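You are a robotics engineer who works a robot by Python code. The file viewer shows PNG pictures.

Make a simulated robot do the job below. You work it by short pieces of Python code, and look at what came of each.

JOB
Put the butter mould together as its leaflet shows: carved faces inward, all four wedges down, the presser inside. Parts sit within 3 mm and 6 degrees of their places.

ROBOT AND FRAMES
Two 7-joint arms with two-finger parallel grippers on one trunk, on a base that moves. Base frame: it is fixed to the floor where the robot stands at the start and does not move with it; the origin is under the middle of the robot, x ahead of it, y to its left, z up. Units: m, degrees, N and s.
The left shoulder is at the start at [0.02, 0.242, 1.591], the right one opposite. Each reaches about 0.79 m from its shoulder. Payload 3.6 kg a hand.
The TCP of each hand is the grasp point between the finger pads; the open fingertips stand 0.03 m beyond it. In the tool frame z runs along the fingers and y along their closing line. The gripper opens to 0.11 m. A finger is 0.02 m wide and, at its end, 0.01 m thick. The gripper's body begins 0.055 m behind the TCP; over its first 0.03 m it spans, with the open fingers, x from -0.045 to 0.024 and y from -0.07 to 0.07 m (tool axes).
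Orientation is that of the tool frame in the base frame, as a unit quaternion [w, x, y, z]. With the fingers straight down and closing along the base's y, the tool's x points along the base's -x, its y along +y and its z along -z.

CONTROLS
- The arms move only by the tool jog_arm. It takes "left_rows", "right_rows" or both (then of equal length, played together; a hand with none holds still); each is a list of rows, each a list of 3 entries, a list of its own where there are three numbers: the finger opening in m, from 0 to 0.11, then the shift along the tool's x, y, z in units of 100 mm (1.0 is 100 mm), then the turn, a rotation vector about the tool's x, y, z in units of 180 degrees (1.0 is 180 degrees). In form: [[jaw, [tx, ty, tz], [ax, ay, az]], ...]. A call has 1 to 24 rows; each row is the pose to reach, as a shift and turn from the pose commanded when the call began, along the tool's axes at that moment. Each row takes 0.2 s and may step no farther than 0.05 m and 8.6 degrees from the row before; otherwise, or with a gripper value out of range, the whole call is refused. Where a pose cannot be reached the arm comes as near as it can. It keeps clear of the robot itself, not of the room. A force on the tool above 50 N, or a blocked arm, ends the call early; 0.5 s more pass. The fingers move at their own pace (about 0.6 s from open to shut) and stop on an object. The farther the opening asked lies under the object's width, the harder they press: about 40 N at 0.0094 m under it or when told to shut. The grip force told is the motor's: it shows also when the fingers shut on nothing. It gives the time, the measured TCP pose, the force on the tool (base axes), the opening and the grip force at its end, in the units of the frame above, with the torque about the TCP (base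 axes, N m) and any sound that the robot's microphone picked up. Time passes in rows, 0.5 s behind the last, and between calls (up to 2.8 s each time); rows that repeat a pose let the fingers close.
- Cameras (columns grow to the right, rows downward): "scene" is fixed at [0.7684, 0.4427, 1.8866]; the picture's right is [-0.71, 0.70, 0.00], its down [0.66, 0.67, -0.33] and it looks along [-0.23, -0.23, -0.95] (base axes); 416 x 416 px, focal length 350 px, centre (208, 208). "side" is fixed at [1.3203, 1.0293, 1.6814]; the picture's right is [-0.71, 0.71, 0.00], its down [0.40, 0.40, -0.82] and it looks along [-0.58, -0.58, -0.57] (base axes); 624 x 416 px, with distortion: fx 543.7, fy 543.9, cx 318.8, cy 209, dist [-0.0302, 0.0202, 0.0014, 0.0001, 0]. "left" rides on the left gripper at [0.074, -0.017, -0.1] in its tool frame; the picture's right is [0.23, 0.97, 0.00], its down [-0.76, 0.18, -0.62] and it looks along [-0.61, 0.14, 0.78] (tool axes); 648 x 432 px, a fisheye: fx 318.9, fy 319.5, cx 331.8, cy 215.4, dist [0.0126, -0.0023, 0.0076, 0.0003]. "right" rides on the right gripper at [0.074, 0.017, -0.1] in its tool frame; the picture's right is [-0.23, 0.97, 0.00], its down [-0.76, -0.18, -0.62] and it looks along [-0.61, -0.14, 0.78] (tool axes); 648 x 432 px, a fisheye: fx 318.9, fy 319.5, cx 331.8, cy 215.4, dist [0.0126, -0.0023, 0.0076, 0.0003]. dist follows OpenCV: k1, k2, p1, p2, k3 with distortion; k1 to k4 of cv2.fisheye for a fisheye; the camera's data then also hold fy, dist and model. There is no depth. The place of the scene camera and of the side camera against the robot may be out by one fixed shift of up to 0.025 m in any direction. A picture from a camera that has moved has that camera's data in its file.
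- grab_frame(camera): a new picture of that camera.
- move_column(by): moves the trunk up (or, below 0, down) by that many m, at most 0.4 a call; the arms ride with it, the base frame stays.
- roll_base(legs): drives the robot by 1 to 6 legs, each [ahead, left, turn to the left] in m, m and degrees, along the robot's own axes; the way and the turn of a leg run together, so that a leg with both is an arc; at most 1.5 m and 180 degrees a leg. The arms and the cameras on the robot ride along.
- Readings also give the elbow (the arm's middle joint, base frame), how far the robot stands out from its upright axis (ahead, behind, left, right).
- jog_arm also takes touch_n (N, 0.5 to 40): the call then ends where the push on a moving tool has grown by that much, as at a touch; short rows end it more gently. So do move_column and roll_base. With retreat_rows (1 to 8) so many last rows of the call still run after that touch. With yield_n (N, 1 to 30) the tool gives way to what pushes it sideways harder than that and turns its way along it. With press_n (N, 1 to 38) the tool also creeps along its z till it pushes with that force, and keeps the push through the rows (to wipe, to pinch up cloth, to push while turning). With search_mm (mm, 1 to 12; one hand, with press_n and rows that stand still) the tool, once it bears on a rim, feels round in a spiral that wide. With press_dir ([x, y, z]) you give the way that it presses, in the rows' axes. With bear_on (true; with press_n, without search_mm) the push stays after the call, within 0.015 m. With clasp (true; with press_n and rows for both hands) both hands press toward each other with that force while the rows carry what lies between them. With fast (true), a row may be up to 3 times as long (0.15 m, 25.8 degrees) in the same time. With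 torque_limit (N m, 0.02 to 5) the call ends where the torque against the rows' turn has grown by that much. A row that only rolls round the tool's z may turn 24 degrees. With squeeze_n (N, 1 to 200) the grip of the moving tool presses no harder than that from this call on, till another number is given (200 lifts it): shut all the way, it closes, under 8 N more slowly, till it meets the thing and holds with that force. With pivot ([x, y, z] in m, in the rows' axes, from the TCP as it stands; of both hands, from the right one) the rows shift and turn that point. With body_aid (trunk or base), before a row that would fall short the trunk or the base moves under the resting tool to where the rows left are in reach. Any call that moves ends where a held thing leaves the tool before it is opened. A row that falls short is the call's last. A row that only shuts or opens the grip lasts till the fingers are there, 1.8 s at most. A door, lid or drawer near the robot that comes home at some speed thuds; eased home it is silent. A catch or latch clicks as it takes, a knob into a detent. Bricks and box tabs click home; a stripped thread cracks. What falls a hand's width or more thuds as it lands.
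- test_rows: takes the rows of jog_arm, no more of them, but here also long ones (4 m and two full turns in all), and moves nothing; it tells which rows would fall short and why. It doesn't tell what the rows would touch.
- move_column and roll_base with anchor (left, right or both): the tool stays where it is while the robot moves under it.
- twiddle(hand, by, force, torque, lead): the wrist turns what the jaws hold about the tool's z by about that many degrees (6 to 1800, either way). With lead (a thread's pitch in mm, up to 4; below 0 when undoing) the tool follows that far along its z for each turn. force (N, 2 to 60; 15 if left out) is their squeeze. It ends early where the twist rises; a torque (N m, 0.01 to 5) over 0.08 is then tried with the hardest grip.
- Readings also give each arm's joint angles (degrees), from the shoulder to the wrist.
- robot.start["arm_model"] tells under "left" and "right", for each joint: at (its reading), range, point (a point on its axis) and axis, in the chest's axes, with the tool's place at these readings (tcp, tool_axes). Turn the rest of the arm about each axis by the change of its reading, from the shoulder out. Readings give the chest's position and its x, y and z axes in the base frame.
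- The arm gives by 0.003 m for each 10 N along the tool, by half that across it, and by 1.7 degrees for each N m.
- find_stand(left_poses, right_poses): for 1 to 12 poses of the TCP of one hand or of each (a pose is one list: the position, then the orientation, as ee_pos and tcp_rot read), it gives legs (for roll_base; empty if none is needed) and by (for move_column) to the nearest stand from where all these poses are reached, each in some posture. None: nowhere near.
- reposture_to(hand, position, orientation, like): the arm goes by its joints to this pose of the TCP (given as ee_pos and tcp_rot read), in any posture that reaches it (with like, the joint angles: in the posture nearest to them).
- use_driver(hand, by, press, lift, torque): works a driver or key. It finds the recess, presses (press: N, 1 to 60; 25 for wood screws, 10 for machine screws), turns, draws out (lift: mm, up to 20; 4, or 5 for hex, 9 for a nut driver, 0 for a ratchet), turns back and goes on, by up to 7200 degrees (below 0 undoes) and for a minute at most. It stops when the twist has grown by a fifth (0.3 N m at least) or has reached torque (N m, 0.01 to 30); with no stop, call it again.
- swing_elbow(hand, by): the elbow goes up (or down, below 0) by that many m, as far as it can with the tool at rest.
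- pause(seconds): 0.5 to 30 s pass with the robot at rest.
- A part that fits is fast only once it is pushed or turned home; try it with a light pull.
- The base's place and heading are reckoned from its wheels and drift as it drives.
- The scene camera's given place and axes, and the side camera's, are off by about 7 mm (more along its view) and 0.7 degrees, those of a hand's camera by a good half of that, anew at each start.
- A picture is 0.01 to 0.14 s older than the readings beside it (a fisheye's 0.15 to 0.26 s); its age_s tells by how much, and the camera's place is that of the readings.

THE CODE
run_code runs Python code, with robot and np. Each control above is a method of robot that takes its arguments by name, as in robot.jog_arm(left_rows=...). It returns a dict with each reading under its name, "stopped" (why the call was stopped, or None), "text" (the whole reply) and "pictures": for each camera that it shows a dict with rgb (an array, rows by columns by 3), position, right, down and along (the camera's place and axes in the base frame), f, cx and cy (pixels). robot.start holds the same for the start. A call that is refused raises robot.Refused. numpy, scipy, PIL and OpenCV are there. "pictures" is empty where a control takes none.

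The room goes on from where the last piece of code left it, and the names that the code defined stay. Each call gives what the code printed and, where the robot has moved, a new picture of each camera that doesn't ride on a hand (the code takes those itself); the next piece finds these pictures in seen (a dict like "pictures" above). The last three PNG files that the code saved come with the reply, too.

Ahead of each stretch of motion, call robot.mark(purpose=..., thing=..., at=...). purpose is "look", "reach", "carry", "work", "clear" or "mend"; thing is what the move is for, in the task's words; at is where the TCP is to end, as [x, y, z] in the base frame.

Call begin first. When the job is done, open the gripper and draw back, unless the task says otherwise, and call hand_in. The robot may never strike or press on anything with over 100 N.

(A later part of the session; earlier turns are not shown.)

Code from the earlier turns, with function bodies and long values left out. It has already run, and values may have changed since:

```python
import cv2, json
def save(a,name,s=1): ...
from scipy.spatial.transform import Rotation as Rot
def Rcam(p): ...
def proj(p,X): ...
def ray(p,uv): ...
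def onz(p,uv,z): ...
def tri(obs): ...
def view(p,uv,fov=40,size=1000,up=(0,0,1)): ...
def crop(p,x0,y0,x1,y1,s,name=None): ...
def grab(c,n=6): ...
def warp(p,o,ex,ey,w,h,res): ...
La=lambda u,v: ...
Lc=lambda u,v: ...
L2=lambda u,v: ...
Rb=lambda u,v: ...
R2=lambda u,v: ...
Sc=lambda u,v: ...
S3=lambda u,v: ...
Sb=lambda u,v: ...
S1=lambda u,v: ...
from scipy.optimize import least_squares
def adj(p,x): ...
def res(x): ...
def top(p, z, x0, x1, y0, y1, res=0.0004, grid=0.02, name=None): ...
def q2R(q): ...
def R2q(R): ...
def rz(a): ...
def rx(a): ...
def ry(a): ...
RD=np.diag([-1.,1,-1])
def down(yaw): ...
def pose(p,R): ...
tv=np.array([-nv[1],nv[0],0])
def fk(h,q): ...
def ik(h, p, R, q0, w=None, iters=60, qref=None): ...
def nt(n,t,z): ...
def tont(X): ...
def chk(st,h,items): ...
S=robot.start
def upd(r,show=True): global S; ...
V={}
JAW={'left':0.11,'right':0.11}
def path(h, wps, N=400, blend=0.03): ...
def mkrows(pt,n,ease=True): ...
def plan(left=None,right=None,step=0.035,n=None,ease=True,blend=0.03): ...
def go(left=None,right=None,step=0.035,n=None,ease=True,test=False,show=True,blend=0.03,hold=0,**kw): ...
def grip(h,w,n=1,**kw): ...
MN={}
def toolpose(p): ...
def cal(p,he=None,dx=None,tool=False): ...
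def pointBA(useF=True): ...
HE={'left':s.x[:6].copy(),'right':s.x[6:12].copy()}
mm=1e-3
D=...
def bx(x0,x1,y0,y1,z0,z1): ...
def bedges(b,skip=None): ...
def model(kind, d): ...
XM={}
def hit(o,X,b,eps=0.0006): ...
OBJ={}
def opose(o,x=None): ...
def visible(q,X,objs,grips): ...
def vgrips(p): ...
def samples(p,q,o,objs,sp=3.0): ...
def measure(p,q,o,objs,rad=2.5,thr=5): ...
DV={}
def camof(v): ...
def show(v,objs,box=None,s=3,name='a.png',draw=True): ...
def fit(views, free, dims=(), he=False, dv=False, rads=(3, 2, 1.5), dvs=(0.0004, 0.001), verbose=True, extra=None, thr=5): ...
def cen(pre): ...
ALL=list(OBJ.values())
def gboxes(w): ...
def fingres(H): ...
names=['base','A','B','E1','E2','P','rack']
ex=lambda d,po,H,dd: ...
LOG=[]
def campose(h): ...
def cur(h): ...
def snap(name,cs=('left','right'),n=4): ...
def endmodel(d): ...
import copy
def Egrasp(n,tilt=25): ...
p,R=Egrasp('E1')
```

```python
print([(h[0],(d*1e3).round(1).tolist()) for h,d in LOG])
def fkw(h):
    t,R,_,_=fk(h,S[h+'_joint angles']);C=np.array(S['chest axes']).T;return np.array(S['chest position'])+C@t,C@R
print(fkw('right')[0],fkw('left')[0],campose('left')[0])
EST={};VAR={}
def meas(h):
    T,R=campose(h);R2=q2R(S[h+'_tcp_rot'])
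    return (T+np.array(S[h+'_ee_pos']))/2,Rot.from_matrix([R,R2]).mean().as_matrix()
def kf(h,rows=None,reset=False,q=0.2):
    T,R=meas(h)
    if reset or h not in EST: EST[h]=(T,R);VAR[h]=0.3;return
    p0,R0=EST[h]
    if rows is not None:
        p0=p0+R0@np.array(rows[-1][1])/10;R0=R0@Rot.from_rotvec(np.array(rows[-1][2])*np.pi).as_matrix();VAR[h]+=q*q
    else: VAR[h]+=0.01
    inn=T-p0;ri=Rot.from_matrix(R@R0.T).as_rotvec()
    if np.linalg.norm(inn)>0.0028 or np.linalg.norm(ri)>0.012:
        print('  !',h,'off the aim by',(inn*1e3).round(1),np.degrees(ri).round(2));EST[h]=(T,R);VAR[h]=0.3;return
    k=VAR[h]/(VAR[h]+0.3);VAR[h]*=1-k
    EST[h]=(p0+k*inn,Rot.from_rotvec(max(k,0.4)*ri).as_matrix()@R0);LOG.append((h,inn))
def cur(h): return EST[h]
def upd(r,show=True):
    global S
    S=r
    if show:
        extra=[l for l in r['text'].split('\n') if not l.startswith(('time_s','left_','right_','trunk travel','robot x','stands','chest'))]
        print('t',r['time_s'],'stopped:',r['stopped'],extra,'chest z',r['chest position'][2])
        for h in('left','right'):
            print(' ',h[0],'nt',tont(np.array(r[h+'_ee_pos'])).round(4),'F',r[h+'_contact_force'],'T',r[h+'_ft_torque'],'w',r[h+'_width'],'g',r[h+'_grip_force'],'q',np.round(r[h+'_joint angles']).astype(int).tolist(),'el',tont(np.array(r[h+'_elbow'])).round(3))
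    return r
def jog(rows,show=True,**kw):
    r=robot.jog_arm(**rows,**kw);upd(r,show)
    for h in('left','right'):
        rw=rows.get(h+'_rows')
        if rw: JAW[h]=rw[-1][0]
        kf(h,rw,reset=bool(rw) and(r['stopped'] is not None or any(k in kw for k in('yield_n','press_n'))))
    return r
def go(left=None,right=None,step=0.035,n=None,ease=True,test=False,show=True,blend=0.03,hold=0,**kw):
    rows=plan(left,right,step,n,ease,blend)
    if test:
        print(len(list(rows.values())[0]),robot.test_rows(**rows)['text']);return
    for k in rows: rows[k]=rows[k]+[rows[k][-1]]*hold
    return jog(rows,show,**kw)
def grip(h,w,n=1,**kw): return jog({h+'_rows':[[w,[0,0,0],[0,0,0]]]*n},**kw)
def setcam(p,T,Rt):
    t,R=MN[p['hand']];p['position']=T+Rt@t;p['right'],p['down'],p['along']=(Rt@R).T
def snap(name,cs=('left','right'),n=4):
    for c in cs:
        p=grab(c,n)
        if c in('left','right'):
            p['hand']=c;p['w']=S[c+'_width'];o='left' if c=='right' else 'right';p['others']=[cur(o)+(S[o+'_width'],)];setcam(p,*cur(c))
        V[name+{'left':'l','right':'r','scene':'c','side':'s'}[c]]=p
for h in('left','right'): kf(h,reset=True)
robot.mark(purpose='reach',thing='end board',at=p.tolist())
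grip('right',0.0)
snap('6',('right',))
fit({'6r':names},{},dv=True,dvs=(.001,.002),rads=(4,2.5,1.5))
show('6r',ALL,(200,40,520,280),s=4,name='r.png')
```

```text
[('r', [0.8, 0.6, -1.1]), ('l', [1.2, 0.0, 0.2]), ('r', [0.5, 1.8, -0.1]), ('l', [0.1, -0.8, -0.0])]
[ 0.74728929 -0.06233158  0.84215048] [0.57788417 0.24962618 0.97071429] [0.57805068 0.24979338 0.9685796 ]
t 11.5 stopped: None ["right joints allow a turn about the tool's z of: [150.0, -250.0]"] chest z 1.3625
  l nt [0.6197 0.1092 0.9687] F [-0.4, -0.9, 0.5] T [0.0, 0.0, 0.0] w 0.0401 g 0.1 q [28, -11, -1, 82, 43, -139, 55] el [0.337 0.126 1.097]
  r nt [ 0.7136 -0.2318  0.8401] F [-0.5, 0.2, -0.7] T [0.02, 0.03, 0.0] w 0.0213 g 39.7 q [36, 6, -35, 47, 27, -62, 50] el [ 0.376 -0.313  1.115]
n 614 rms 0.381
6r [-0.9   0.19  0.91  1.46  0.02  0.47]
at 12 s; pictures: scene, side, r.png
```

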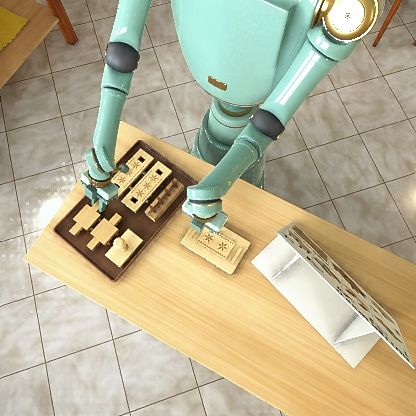

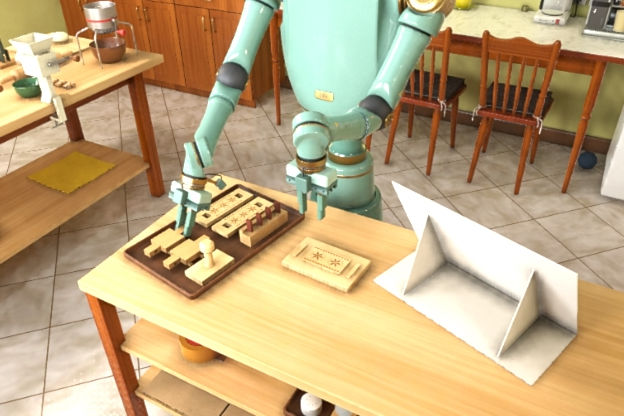

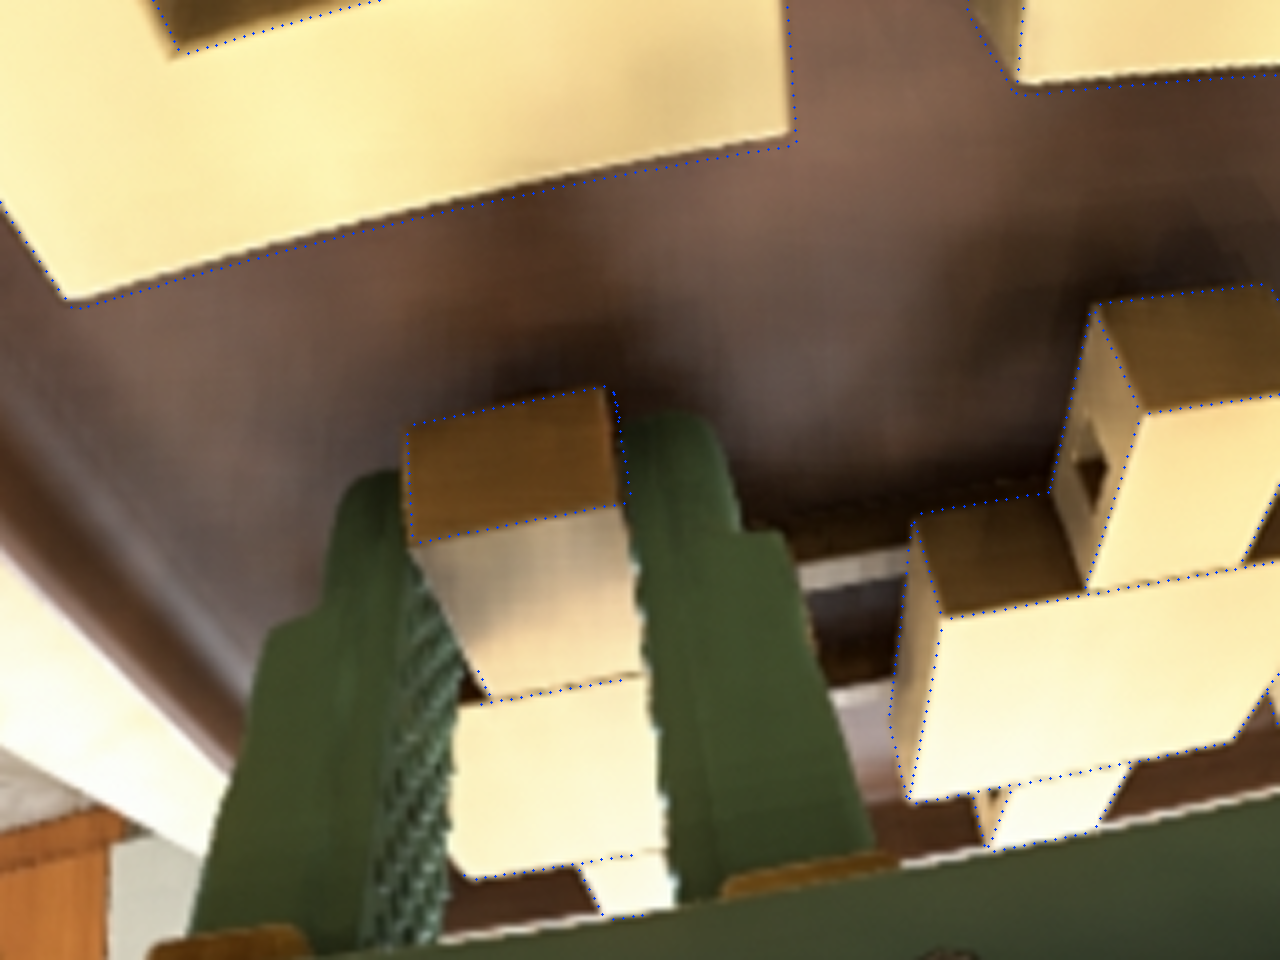

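```python
HOLD={}
def vtool(v): 
    T,R=toolpose(V[v]);d=DV.get(v,np.zeros(6));return T+d[:3],cv2.Rodrigues(d[3:].copy())[0]@R
def attach(h,n,v=None):
    T,R=vtool(v) if v else cur(h);o=OBJ[n];HOLD[h]=(n,R.T@(o['p']-T),R.T@o['R']);print('in hand',(HOLD[h][1]*1e3).round(2),Rot.from_matrix(HOLD[h][2]).as_euler('xyz',degrees=True).round(2))
def follow():
    for h,(n,p,Ro) in HOLD.items():
        T,R=cur(h);OBJ[n]['p']=T+R@p;OBJ[n]['R']=R@Ro
def tool4(h,p,Ro):
    n,pi,Ri=HOLD[h];R=Ro@Ri.T;return p-R@pi,R
fit({'6r':names},{'E1':(0,1,2,3,4,5)},rads=(2.5,1.5))
attach('right','E1','6r')
def lgrasp(p,Ro,depth=0.022,flip=False,dx=0):
    # left hand over the board's upper edge (board's +y is up); tool z = -y_board, tool y = -z_board, tool x = -x_board
    R=np.c_[-Ro[:,0],-Ro[:,2],-Ro[:,1]]
    if flip: R=R@rz(180)
    return p+Ro[:,0]*dx+Ro[:,1]*(0.03-depth+0.03),R
HOp=nt(0.63,0.02,0.96);HOR=rz(13.6)@ry(-10)@rx(78)
def carryplan(n,HOp,HOR,flip=False):
    o=OBJ[n];t0=tont(o['p'])
    w1=tool4('right',o['p']+[0,0,0.045],o['R']);w2=tool4('right',HOp-0.075*tv+[0,0,0.005],HOR);w3=tool4('right',HOp,HOR)
    lp,lR=lgrasp(HOp,HOR,flip=flip)
    return [w1,w2,w3],[(lp-0.04*lR[:,2],lR)]
Rw,Lw=carryplan('E1',HOp,HOR)
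print(np.linalg.det(Lw[0][1]),tont(Lw[0][0]),tont(Rw[-1][0]),tont(Rw[-1][1][:,2]))
go(Lw,Rw,test=True)
lp,lR=lgrasp(HOp,HOR);go(Lw+[(lp,lR)],Rw,test=True)
def simik(h,wps,n=12):
    c=np.array(S['chest position']);C=np.array(S['chest axes']).T;q=S[h+'_joint angles'];L,Pp,Q,J,_,_=path(h,wps)
    for i in np.linspace(0,len(Pp)-1,n).astype(int):
        q,e,pts=ik(h,C.T@(Pp[i]-c),C.T@Rot.from_quat(Q[i]).as_matrix(),q)
    print(h,'err %.4f'%e,q.round(),'elbow',tont(c+C@pts[3]).round(3))
simik('left',Lw);simik('right',Rw)
```

```text
n 91 rms 0.326
E1 [ 0.809  -0.0535  0.8204] nt [ 0.775  -0.2381  0.8204] rpy [-0.3   0.21  7.92] sd [0.77 0.15 0.36 7.46 3.02 2.41]
in hand [-47.77   0.08  45.31] [179.69 -25.17 179.64]
1.0 [0.61666669 0.03614752 1.03513641] [ 5.67789345e-01 -5.50709355e-04  9.53482776e-01] [ 0.44605385  0.88861213 -0.10679162]
18 every row is in reach
18 every row is in reach
left err 0.0000 [  29.    2.  -22.   97.   70. -135.   78.] elbow [0.345 0.184 1.096]
right err 0.0000 [  7.   1. -27.  77. 107. -42. -11.] elbow [ 0.234 -0.293  1.053]
at 12 s; pictures: scene, side
```

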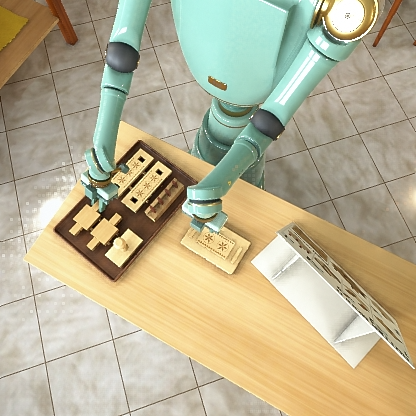

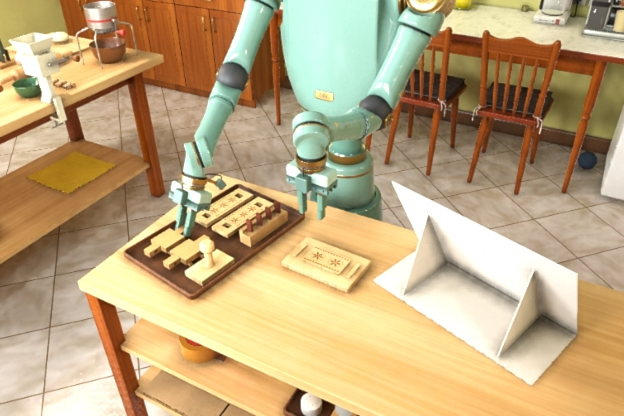

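```python
def sdf(X,b):
    q=np.abs(X-(b[0]+b[1])/2)-(b[1]-b[0])/2;return np.linalg.norm(np.maximum(q,0),axis=1)+np.minimum(q.max(1),0)
def bpts(b,sp=0.008):
    g=[np.linspace(b[0,i],b[1,i],max(2,int((b[1,i]-b[0,i])/sp)+2)) for i in range(3)];X=np.stack(np.meshgrid(*g),-1).reshape(-1,3);return X[sdf(X,b)>-1e-6]
def hboxes(h,w):
    w=w/2/mm;s=-17 if h=='left' else 17
    return {'tips':[bx(-10,10,w,w+10,14,30),bx(-10,10,-w-10,-w,14,30)],'fing':[bx(-10,10,w,w+16,-55,14),bx(-10,10,-w-16,-w,-55,14)],'body':[bx(-45,24,-72,72,-125,-55),bx(-45,45,-45,45,-180,-125)],'cam':[bx(52,104,s-25,s+25,-135,-85)],'wrist':[bx(-55,55,-55,55,-245,-170)]}
Al=np.array([0.4883,0.4063,1.067]);Cl=np.array([0.338,0.415,0.803]);exl=np.array([0.027,0.9996,0]);eyl=Cl-Al;eyl-=exl*(eyl@exl);Hl=np.linalg.norm(eyl);eyl/=Hl
def obstacles(skip=()):
    O=[('table',np.array([0.7,0.2,0.801]),rz(13.3),bx(-300,300,-600,600,-50,0)),('leaflet',Al,np.c_[exl,eyl,np.cross(exl,eyl)],bx(0,430,0,Hl/mm,-2,2))]
    for n,o in OBJ.items():
        if n not in skip: O+=[(n,o['p'],o['R'],b) for b in model(o['k'],D)[0]]
    return O
def clear(left=None,right=None,skip=(),n=25,thr=0.03,blend=0.03):
    pts={h:path(h,w,blend=blend) for h,w in(('left',left),('right',right)) if w};held={v[0] for v in HOLD.values()};O=obstacles(set(skip)|held);out={}
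    for f in np.linspace(0,1,n):
        st={}
        for h in('left','right'):
            if h in pts: L,Pp,Q,J,_,_=pts[h];i=int(f*(len(Pp)-1));st[h]=(Pp[i],Rot.from_quat(Q[i]).as_matrix(),J[i] if h not in HOLD else S[h+'_width'])
            else: st[h]=cur(h)+(S[h+'_width'],)
        def parts(h):
            T,R,w=st[h];L=[(k,T,R,b) for k,bs in hboxes(h,w).items() for b in bs]
            if h in HOLD: nme,p,Ro=HOLD[h];L+=[('held',T+R@p,R@Ro,b) for b in model(OBJ[nme]['k'],D)[0]]
            return L
        for h in pts:
            o='left' if h=='right' else 'right';OO=O+[(o[0]+'.'+k,T,R,b) for k,T,R,b in parts(o)]
            for k,T,R,b in parts(h):
                X=bpts(b)@R.T+T;c=X.mean(0);rad=np.linalg.norm(b[1]-b[0])/2
                for nm,p,Ro,bb in OO:
                    if sdf(((c-p)@Ro)[None],bb)[0]>rad+thr: continue
                    d=sdf((X-p)@Ro,bb).min();key=(h[0]+'.'+k,nm)
                    if d<out.get(key,(thr,))[0]: out[key]=(d,f)
    print('clearances:',[(k[0],k[1],round(v[0]*1e3,1),round(float(v[1]),2)) for k,v in sorted(out.items(),key=lambda kv:kv[1][0])].__repr__().replace('np.float64',''))
clear(Lw,Rw)
```

```text
clearances: [('r.tips', 'table', (7.9), 0.0), ('r.held', 'table', (10.1), 0.0), ('r.body', 'rack', (13.1), 1.0), ('r.held', 'E2', (16.7), 0.0), ('l.tips', 'r.held', (19.0), 0.96), ('r.held', 'l.tips', (19.1), 0.96), ('r.fing', 'table', (22.4), 0.0), ('r.fing', 'E2', (25.7), 0.0), ('r.tips', 'E2', (27.6), 0.0)]
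at 12 s; pictures: none, as the robot has not moved
```

```python
HOp=nt(0.63,0.02,0.968)
Rw,Lw=carryplan('E1',HOp,HOR)
robot.mark(purpose='carry',thing='end board',at=Rw[-1][0].tolist())
go(Lw,Rw);follow()
snap('7',('left','right','side'))
show('7l',ALL,s=2,name='l.png');show('7r',ALL,s=2,name='r.png');crop(V['7s'],200,90,400,260,6,'a.png')
```

```text
t 15.5 stopped: None ["left joints allow a turn about the tool's z of: [260.0, -10.0]", "right joints allow a turn about the tool's z of: [220.0, -70.0]"] chest z 1.362
  l nt [0.6175 0.0374 1.0447] F [-0.3, -0.9, -0.6] T [-0.01, -0.01, 0.02] w 0.0401 g 0.0 q [27, -9, -12, 98, 64, -144, 73] el [0.332 0.133 1.091]
  r nt [0.5682 0.0013 0.9634] F [-0.5, -0.4, -0.4] T [-0.02, 0.01, -0.01] w 0.0213 g 39.8 q [6, 1, -26, 80, 102, -43, -6] el [ 0.227 -0.285  1.052]
  ! right off the aim by [0.6 2.6 2.7] [-0.29  0.12 -0.29]
at 16 s; pictures: scene, side, l.png, r.png, a.png
```

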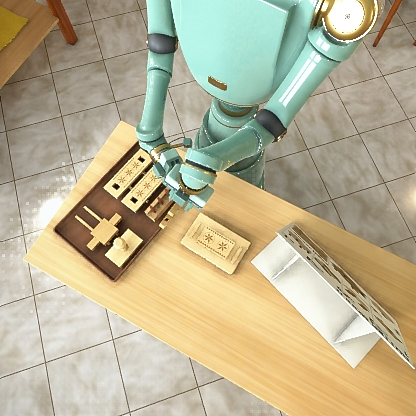

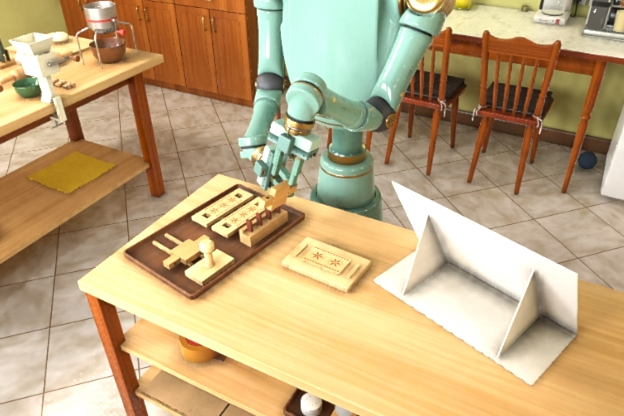

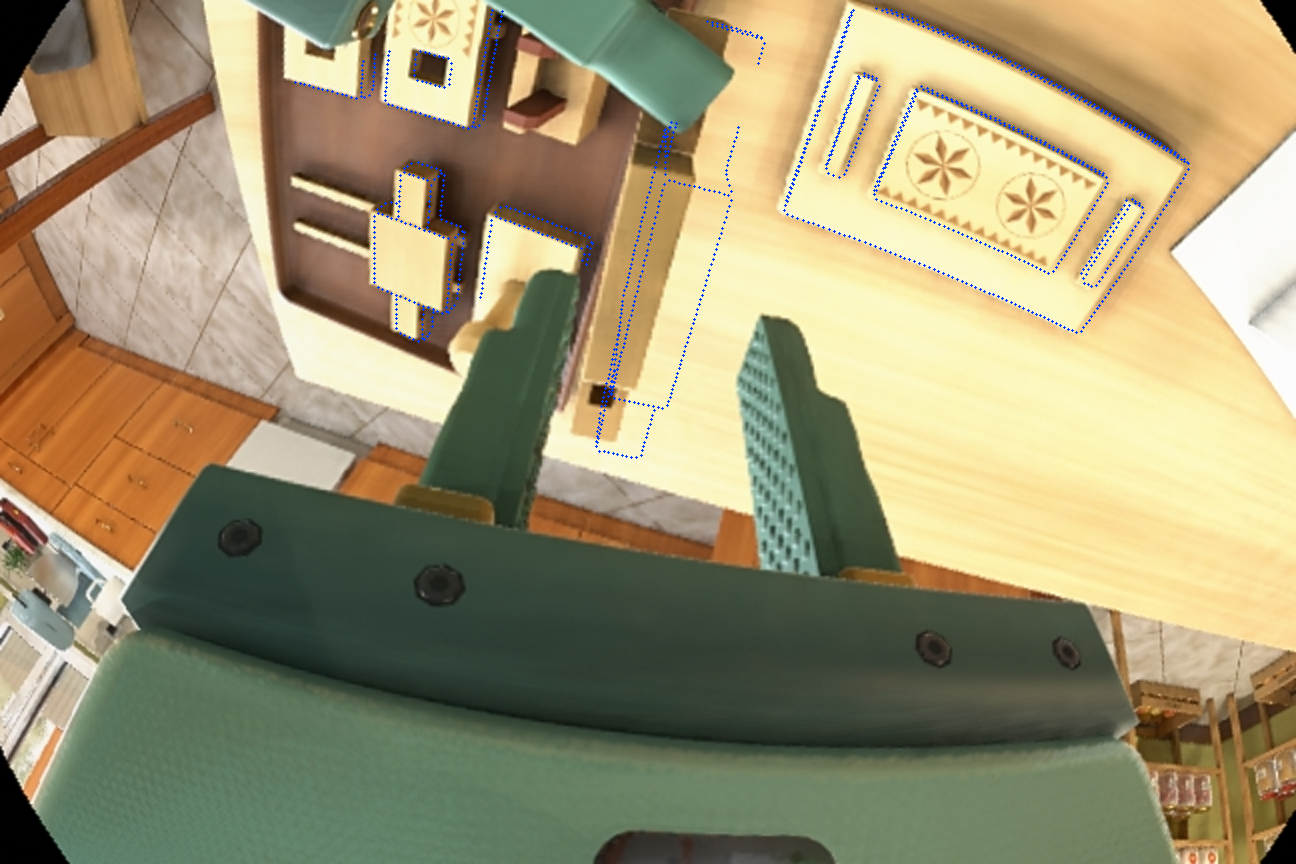

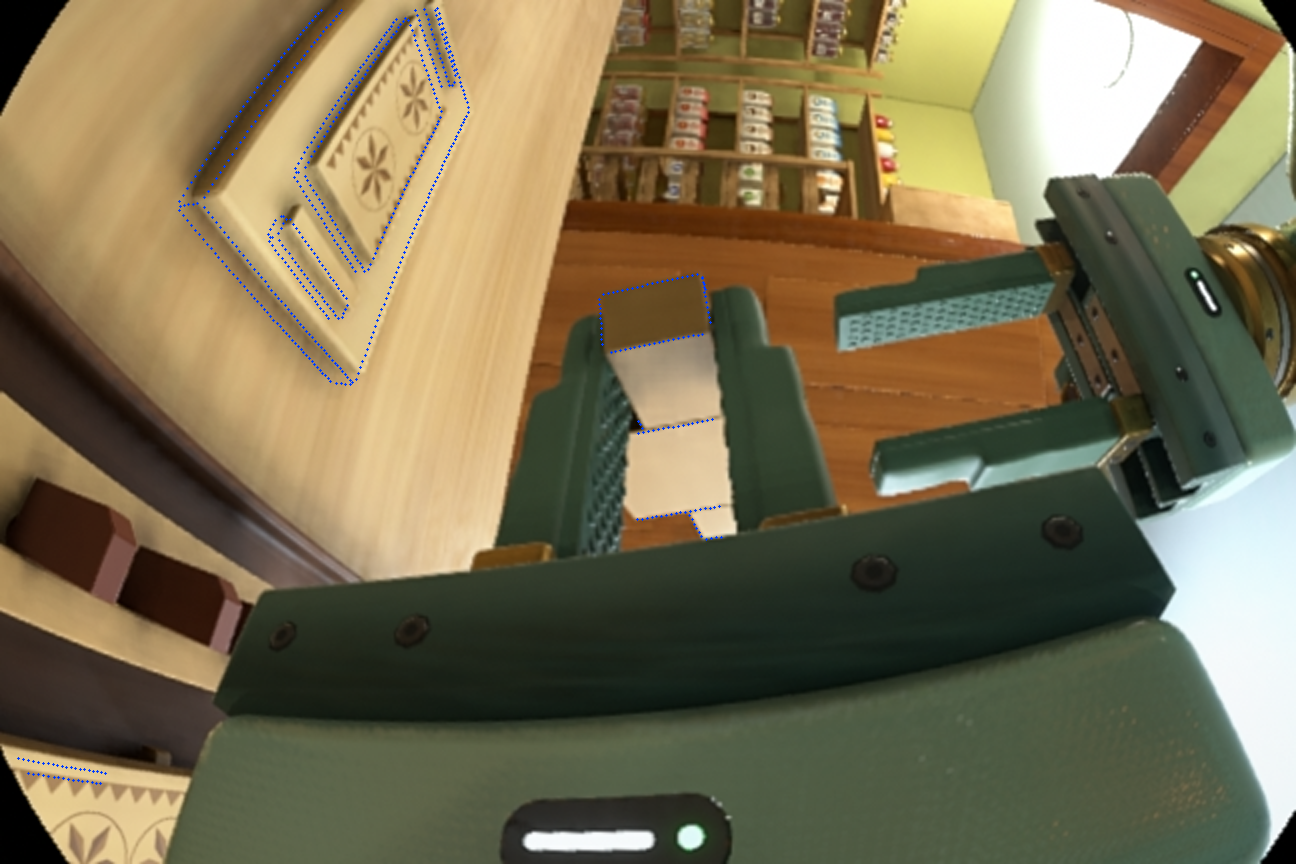

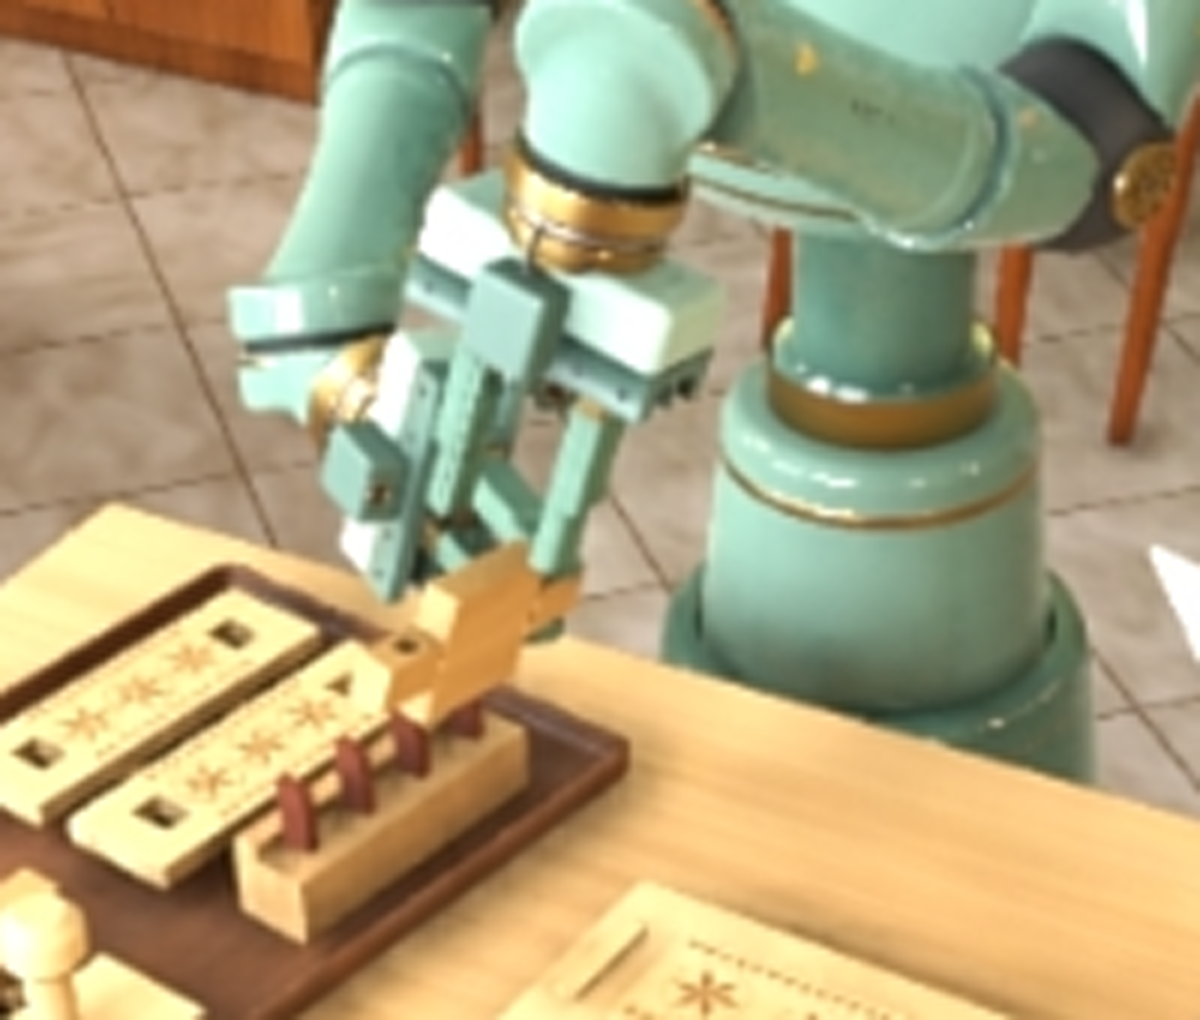

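```python
for h in('left','right'): print(h,campose(h)[0],cur(h)[0],V['7'+h[0]]['age_s'])
print(Lw[-1][0],Rw[-1][0])
snap('8')
print([np.abs(V['8'+k]['g' if 0 else 'rgb'].astype(int)-V['7'+k]['rgb']).mean() for k in'lr'])
show('8l',ALL,s=2,name='l.png');show('8r',ALL,s=2,name='r.png')
```

```text
left [0.59079885 0.17824269 1.04428284] [0.59170894 0.17754199 1.04366597] 0.244
right [0.55382475 0.13333815 0.96501965] [0.55326237 0.13266908 0.96420982] 0.259
[0.59181127 0.17704201 1.04313641] [0.55268729 0.13008385 0.96148278]
[np.float64(1.6582814167047706), np.float64(3.8184608862978204)]
at 16 s; pictures: l.png, r.png
```

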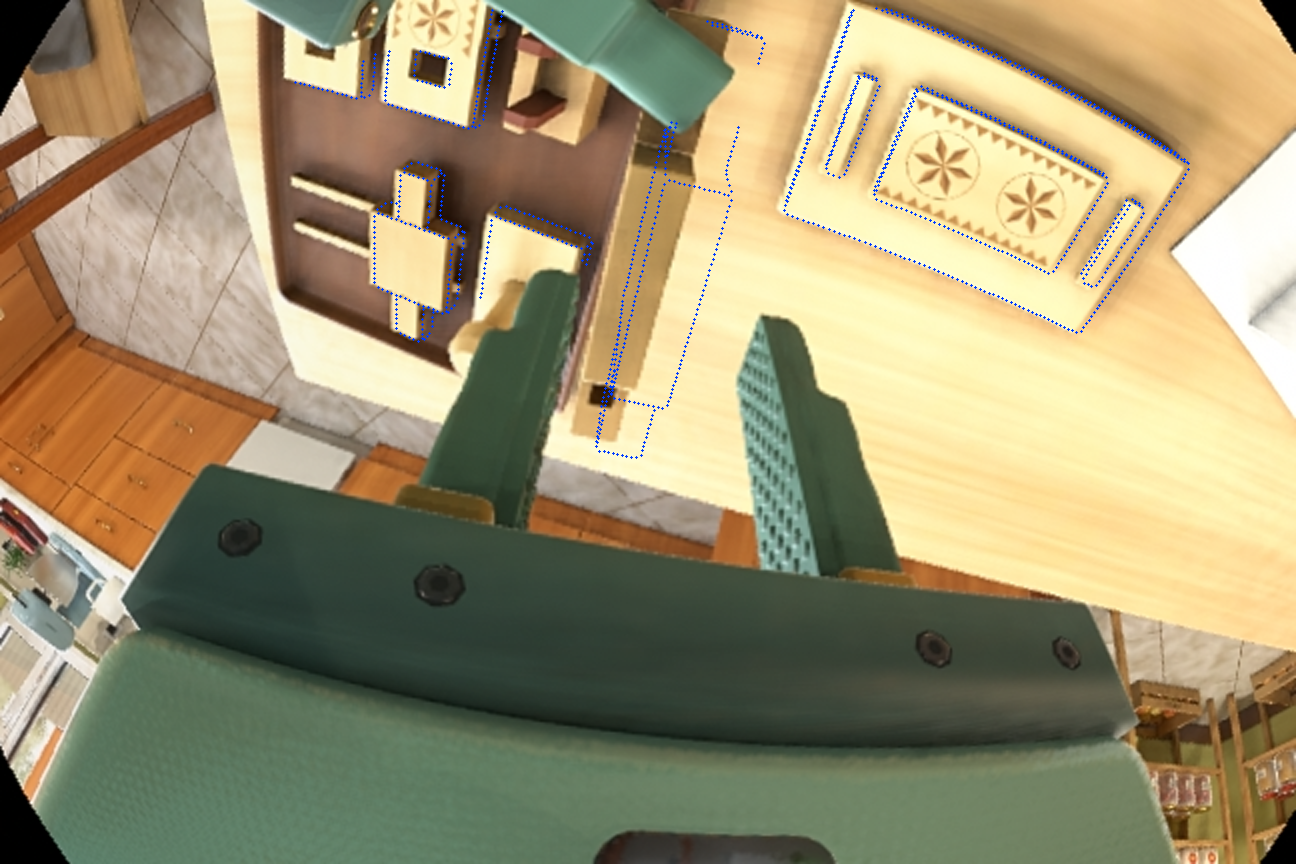

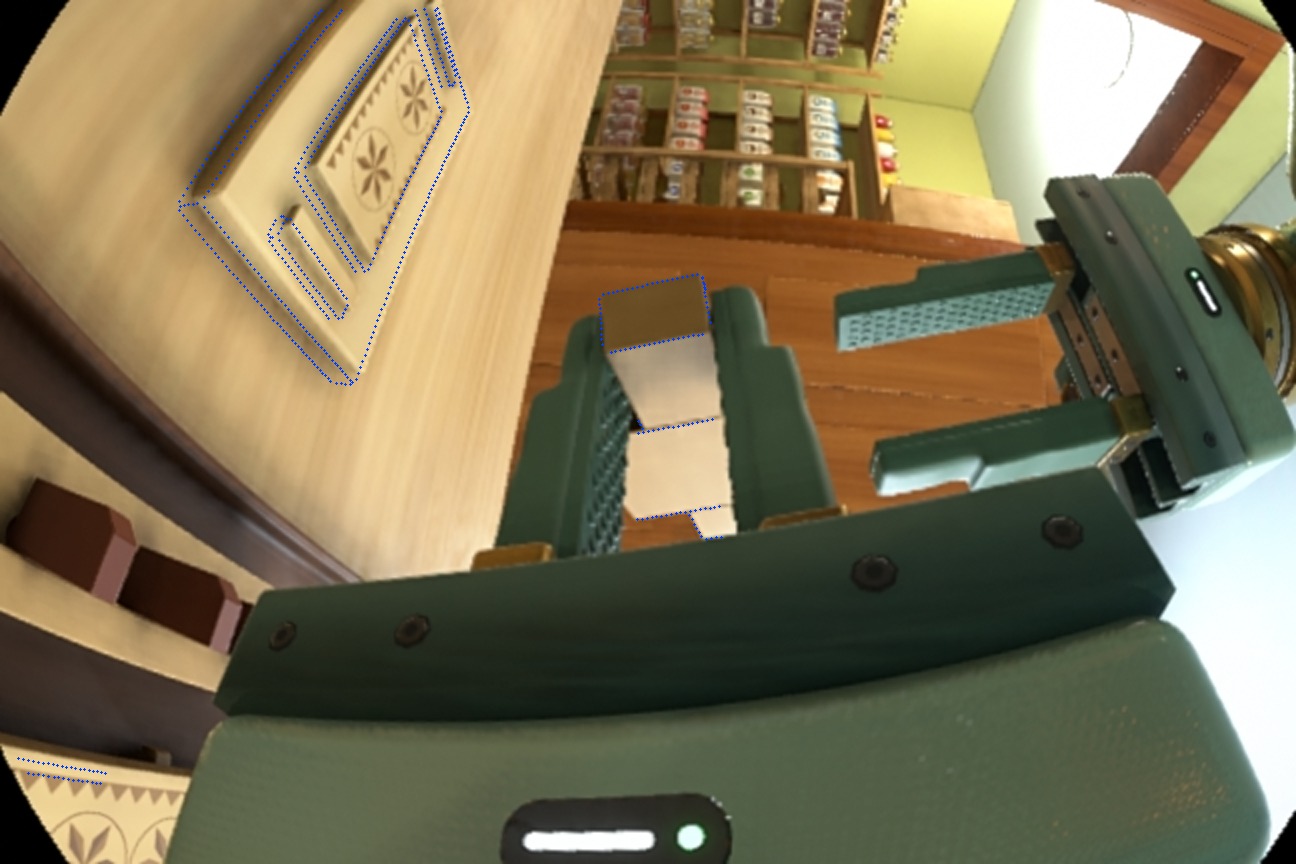

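```python
def drawf(v,box,s,name):
    p=V[v];q=camof(v);x0,y0,x1,y1=box;a=crop(p,x0,y0,x1,y1,s).copy()
    for gi,(T,R,w) in enumerate([vtool(v)+(p['w'],)]+p['others']):
        w=w/2/mm
        for b in[bx(-10,10,w,w+10,-55,30),bx(-10,10,-w-10,-w,-55,30)]:
            for e0,e1 in bedges(b):
                X=np.linspace(e0,e1,15)@R.T+T;uv=(proj(q,X)-[x0,y0])*s
                cv2.polylines(a,[uv.astype(np.int32)],False,(255,0,0) if gi else(255,255,0),1)
    save(a,name)
drawf('8r',(250,70,648,290),4,'a.png');drawf('8l',(190,0,460,300),4,'b.png')
crop(V['8r'],70,0,260,200,6,'c.png')
```

```text
at 16 s; pictures: a.png, b.png, c.png
```

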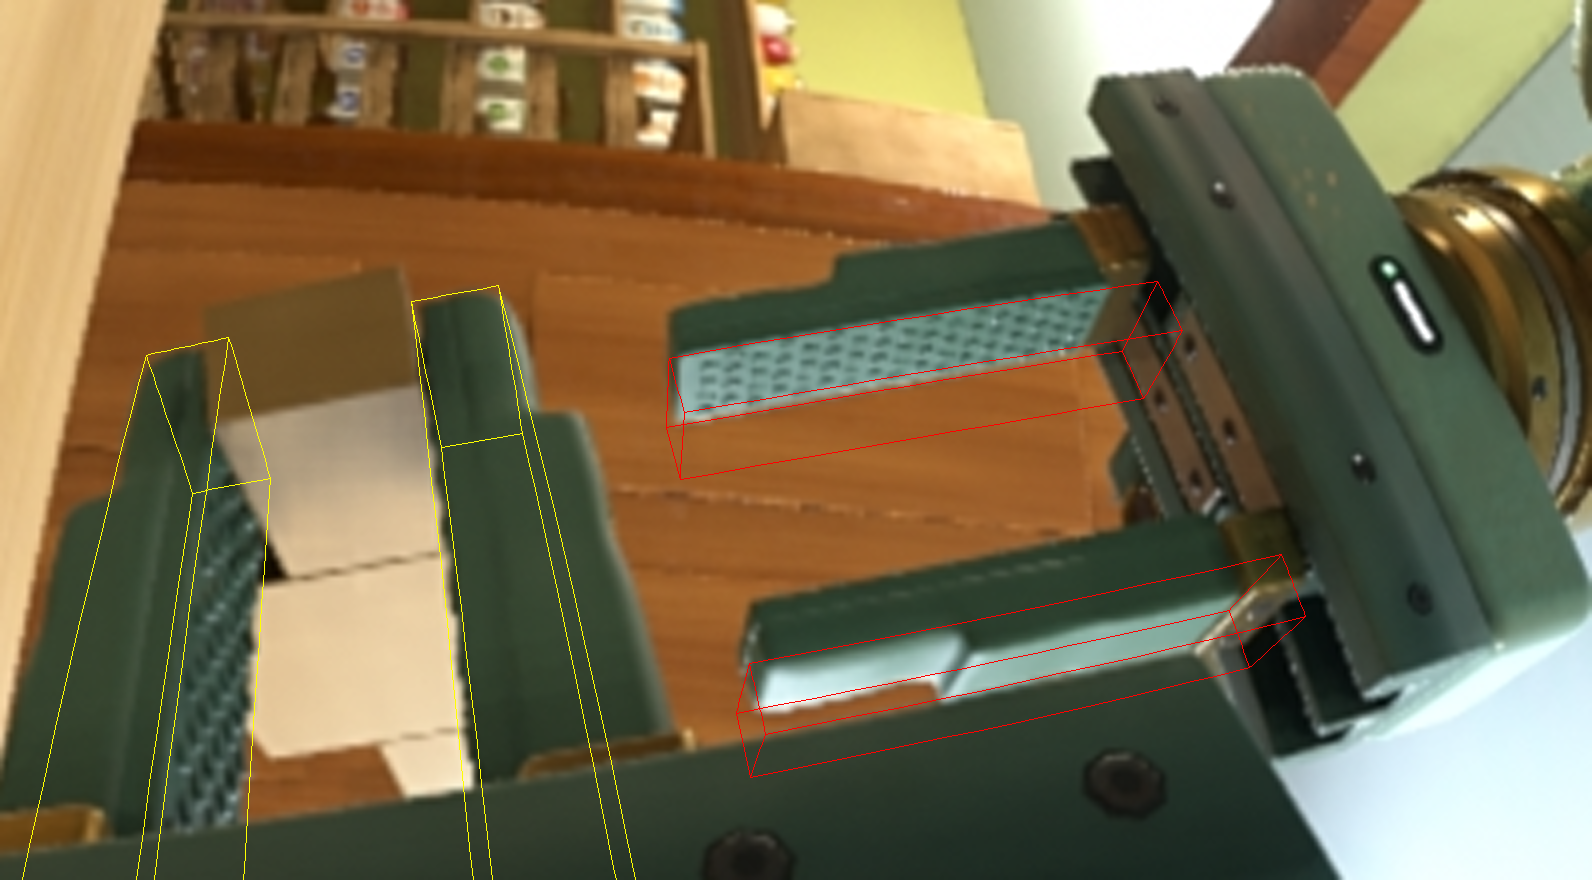

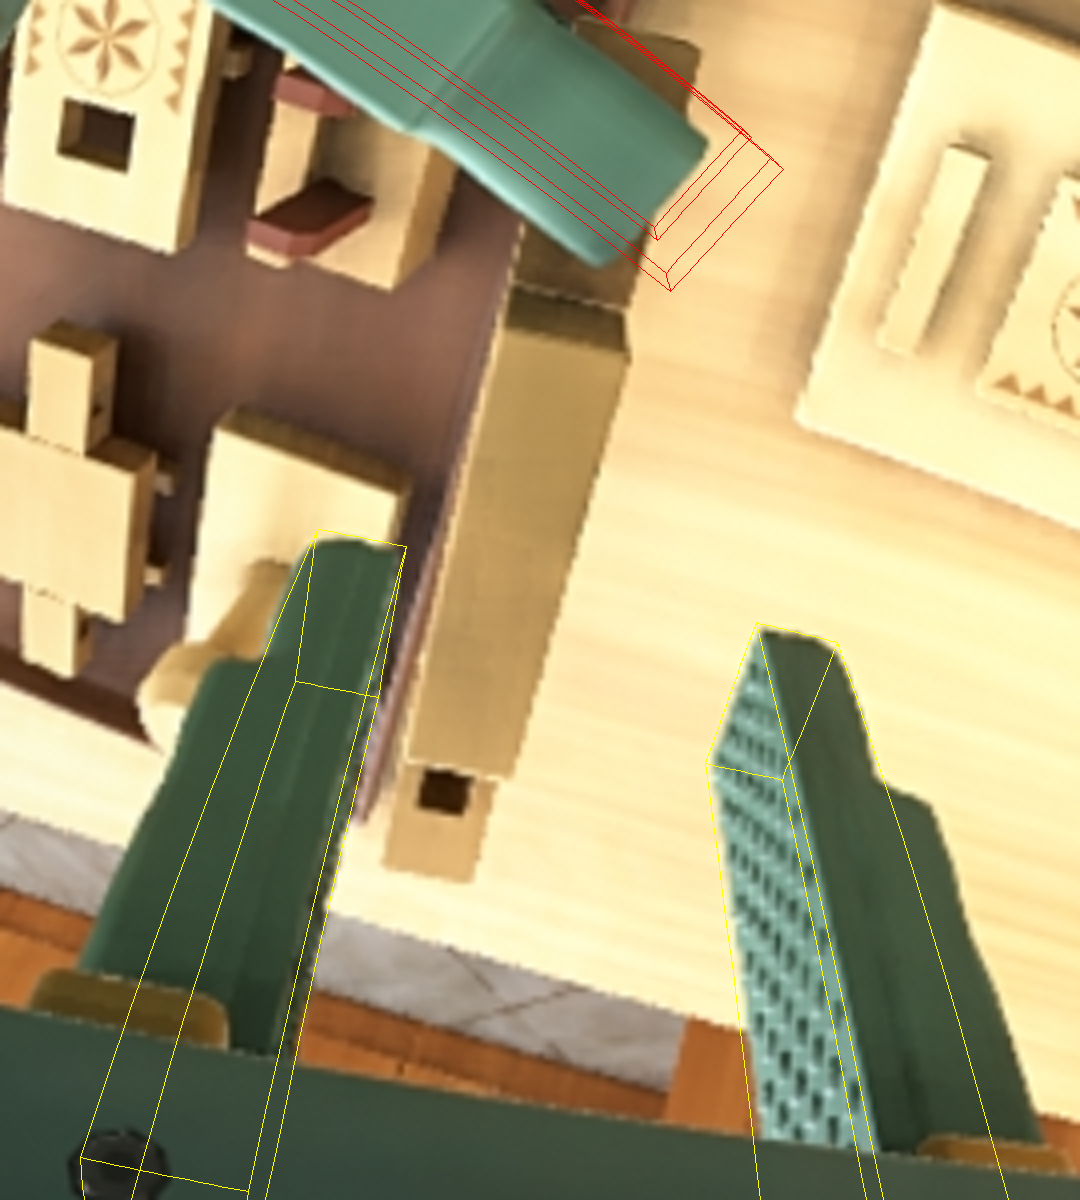

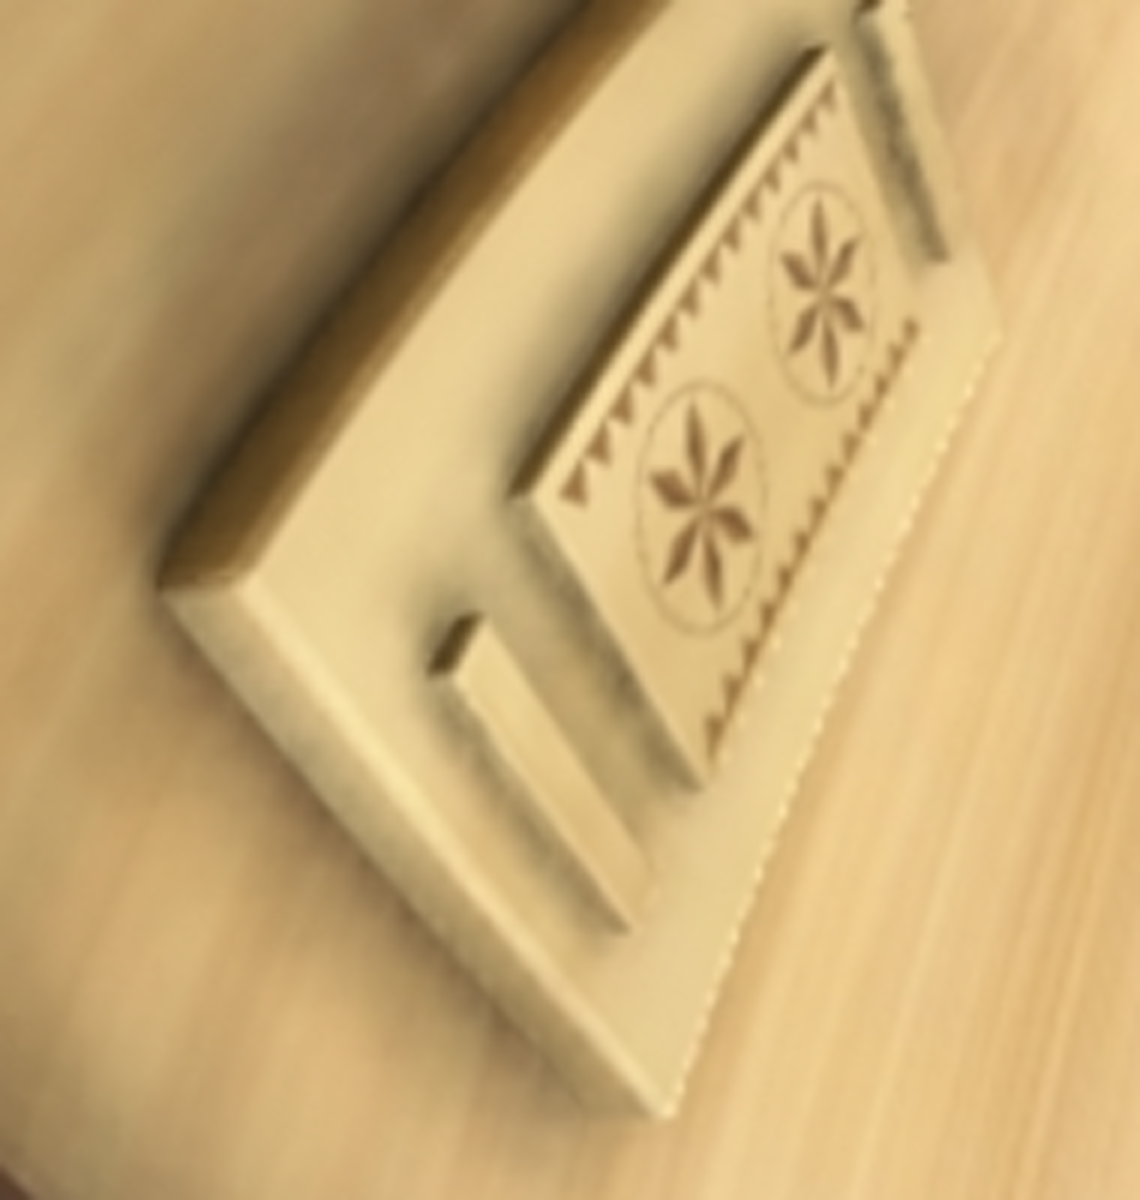

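```python
D.update(ry=25.6,sr=34.2,fa=9.7,fo=0.0)
def mpoints(kind,d):
    if kind=='base': return np.array([[0,-d['ry'],d['rh']],[0,d['ry'],d['rh']]])*mm,0.019
    if kind=='side': return np.array([[s*d['sr'],0,d['st']/2] for s in(-1,0,1)])*mm,0.0135
    return np.zeros((0,3)),0
def mrosette(p,q,o,objs):
    Xl,r=mpoints(o['k'],D);out=[]
    for i,x in enumerate(Xl):
        X=o['p']+o['R']@x;ex,ey,ez=o['R'].T;vd=q['position']-X
        if vd@ez/np.linalg.norm(vd)<0.25: continue
        ring=X+np.array([np.cos(a)*ex+np.sin(a)*ey for a in np.linspace(0,6.28,16)])*(r+.003);ring=np.r_[ring,X[None]]
        uv=proj(q,ring);H,W=p['rgb'].shape[:2]
        if not visible(q,ring,objs,vgrips(p)).all() or uv.min()<2 or uv[:,0].max()>W-2 or uv[:,1].max()>H-2 or np.hypot(uv[:,0]-W/2,uv[:,1]-H/2).max()>355: continue
        res=0.00025;n=int((r+0.008)/res);a=warp(q,X-n*res*(ex+ey),ex,ey,2*n,2*n,res)[...,1:].astype(np.float32).mean(2)
        a=a/(cv2.GaussianBlur(a,(0,0),14)+1)-1;k=int(r*0.85/res);c=np.zeros(2)
        yy,xx=np.mgrid[-k:k+1,-k:k+1];m=(np.hypot(xx,yy)<k).astype(np.float32)
        for it in range(3):
            t=cv2.getRectSubPix(a,(2*k+1,2*k+1),(n-.5+c[0],n-.5+c[1]))[::-1,::-1]*m
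            cc=cv2.matchTemplate(a,t.copy(),cv2.TM_CCOEFF_NORMED);j,i2=np.unravel_index(cc.argmax(),cc.shape)
            if min(j,i2)<1 or max(j,i2)>len(cc)-2: c=None;break
            f=lambda a,b,c:0.5*(a-c)/(a-2*b+c)
            c=(c+np.array([i2+f(*cc[j,i2-1:i2+2]),j+f(*cc[j-1:j+2,i2])])+k-(n-.5))/2
        if c is not None and cc.max()>0.5: out.append((i,proj(q,X+res*(c[0]*ex+c[1]*ey))))
    return out
def basemodel(d):
    B=[bx(-d['bw'],d['bw'],-d['bl'],d['bl'],-d['bh'],0),bx(-d['rw'],d['rw'],-d['rl'],d['rl'],0,d['rh']),bx(-d['cw'],d['cw'],d['c0'],d['c1'],0,d['ch']),bx(-d['cw'],d['cw'],-d['c1'],-d['c0'],0,d['ch'])]
    return B,np.array(bedges(B[0],'bot')+sum([bedges(b,'bot') for b in B[1:]],[]))
XM['base']=basemodel
def fit(views,free,dims=(),he=False,dv=False,rads=(3,2,1.5),dvs=(.003,.005),verbose=True,extra=None,thr=5,prior=0.01,use=None):
    for rad in rads:
        act=lambda v,n:(n in free or he or dv is True or (dv and v in dv)) and (use is None or n in use)
        M=[(v,n,measure(V[v],camof(v),OBJ[n],[OBJ[k] for k in ns],rad,thr)) for v,ns in views.items() for n in ns if act(v,n)]
        M=[m for m in M if m[2] is not None and len(m[2]['ei'])]
        RS=[(v,n,i,uv) for v,ns in views.items() for n in ns if act(v,n) for i,uv in mrosette(V[v],camof(v),OBJ[n],[OBJ[k] for k in ns])]
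        idx={};k=0
        for n,f in free.items(): idx[n]=k;k+=len(f)
        kd=k;k+=len(dims);kh=k;k+=12*he;kv=k;vs=[v for v in views if dv is True or (dv and v in dv)];k+=6*len(vs)
        def un(x):
            d=dict(D)
            for i,n in enumerate(dims): d[n]=D[n]+x[kd+i]/mm
            po={}
            for n in OBJ:
                if n in free: y=np.zeros(6);y[list(free[n])]=x[idx[n]:idx[n]+len(free[n])];po[n]=opose(OBJ[n],y)
                else: po[n]=opose(OBJ[n])
            H={'left':HE['left']+x[kh:kh+6],'right':HE['right']+x[kh+6:kh+12]} if he else HE
            dd={v:DV.get(v,np.zeros(6))+(x[kv+6*vs.index(v):kv+6*vs.index(v)+6] if v in vs else 0) for v in views}
            return d,po,H,dd
        kinds={OBJ[m[1]]['k'] for m in M};E0={kk:model(kk,D)[1] for kk in kinds}
        def res(x):
            d,po,H,dd=un(x);r=[];Q={v:cal(V[v],H.get(V[v].get('hand')),dd[v]) for v in views};EE={kk:model(kk,d)[1] for kk in kinds} if x[kd:kh].any() else E0
            for v,n,m in M:
                E=EE[OBJ[n]['k']];Xl=E[m['ei'],0]*(1-m['al'][:,None])+E[m['ei'],1]*m['al'][:,None]
                e=((proj(Q[v],Xl@po[n][1].T+po[n][0])-m['uv'])*m['nr']).sum(1)/(0.25*rad)
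                r.append(np.sign(e)*np.sqrt(np.log1p(e*e))*m['w']*0.5)
            for v,n,i,uv in RS:
                e=(proj(Q[v],po[n][0]+po[n][1]@mpoints(OBJ[n]['k'],d)[0][i])-uv)/0.8;r.append(np.sign(e)*np.sqrt(2*(np.sqrt(1+e*e)-1))*6)
            for v in vs: r.append(dd[v]/np.array([dvs[0]]*3+[dvs[1]]*3))
            if he:
                for h in H: r.append(H[h]/np.array([.003]*3+[.005]*3))
            r.append(x[:kh]/prior)
            if extra: r.append(extra(d,po,H,dd))
            return np.concatenate(r)
        s=least_squares(res,np.zeros(k),x_scale=0.001,max_nfev=10)
        d,po,H,dd=un(s.x);D.update({a:float(b) for a,b in d.items()});HE.update(H);DV.update(dd)
        for n in free: OBJ[n]['p'],OBJ[n]['R']=po[n]
    if verbose:
        sd=np.sqrt(np.diag(np.linalg.inv(s.jac.T@s.jac)))
        print('n',sum(len(m[2]['ei']) for m in M),'ros',len(RS),'rms',np.sqrt(np.mean(s.fun**2)).round(3))
        for n in free: print(' ',n,'nt',tont(OBJ[n]['p']).round(4),'rpy',Rot.from_matrix(OBJ[n]['R']).as_euler('xyz',degrees=True).round(2),'sd',(sd[idx[n]:idx[n]+len(free[n])]*1e3).round(2))
        if dims: print({n:round(D[n],2) for n in dims})
        if he: print({h:HE[h].round(4) for h in HE})
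        for i,v in enumerate(vs): print(' ',v,(DV[v]*1e3).round(2),'sd',(sd[kv+6*i:kv+6*i+6]*1e3).round(2))
# finger pads in the tool frame
def fsamples(v,he):
    p=V[v];q=cal(p,he,tool=True);w=p['w']/2;out=[]
    return q,w
def padview(v,box,s,name):
    p=V[v];q=cal(p,tool=True);x0,y0,x1,y1=box;a=crop(p,x0,y0,x1,y1,s).copy();w=p['w']/2
    for sy in(-1,1):
        c=np.array([[.01,sy*w,-.03],[.01,sy*w,.03],[-.01,sy*w,.03],[-.01,sy*w,-.01]])
        for i in range(3):
            for u in (proj(q,np.linspace(c[i],c[i+1],14))-[x0,y0])*s: cv2.circle(a,(int(u[0]),int(u[1])),1,(255,0,0),-1)
    if name: save(a,name)
    return a
save(np.hstack([padview('1l',(150,110,230,250),8,None),padview('1l',(420,160,500,300),8,None)]),'a.png')
save(np.hstack([padview('1r',(165,160,245,300),8,None),padview('1r',(440,115,520,255),8,None)]),'b.png')
save(np.vstack([padview('3l',(240,120,420,220),7,None),padview('3r',(245,125,425,225),7,None)]),'c.png')
```

```text
at 16 s; pictures: a.png, b.png, c.png
```

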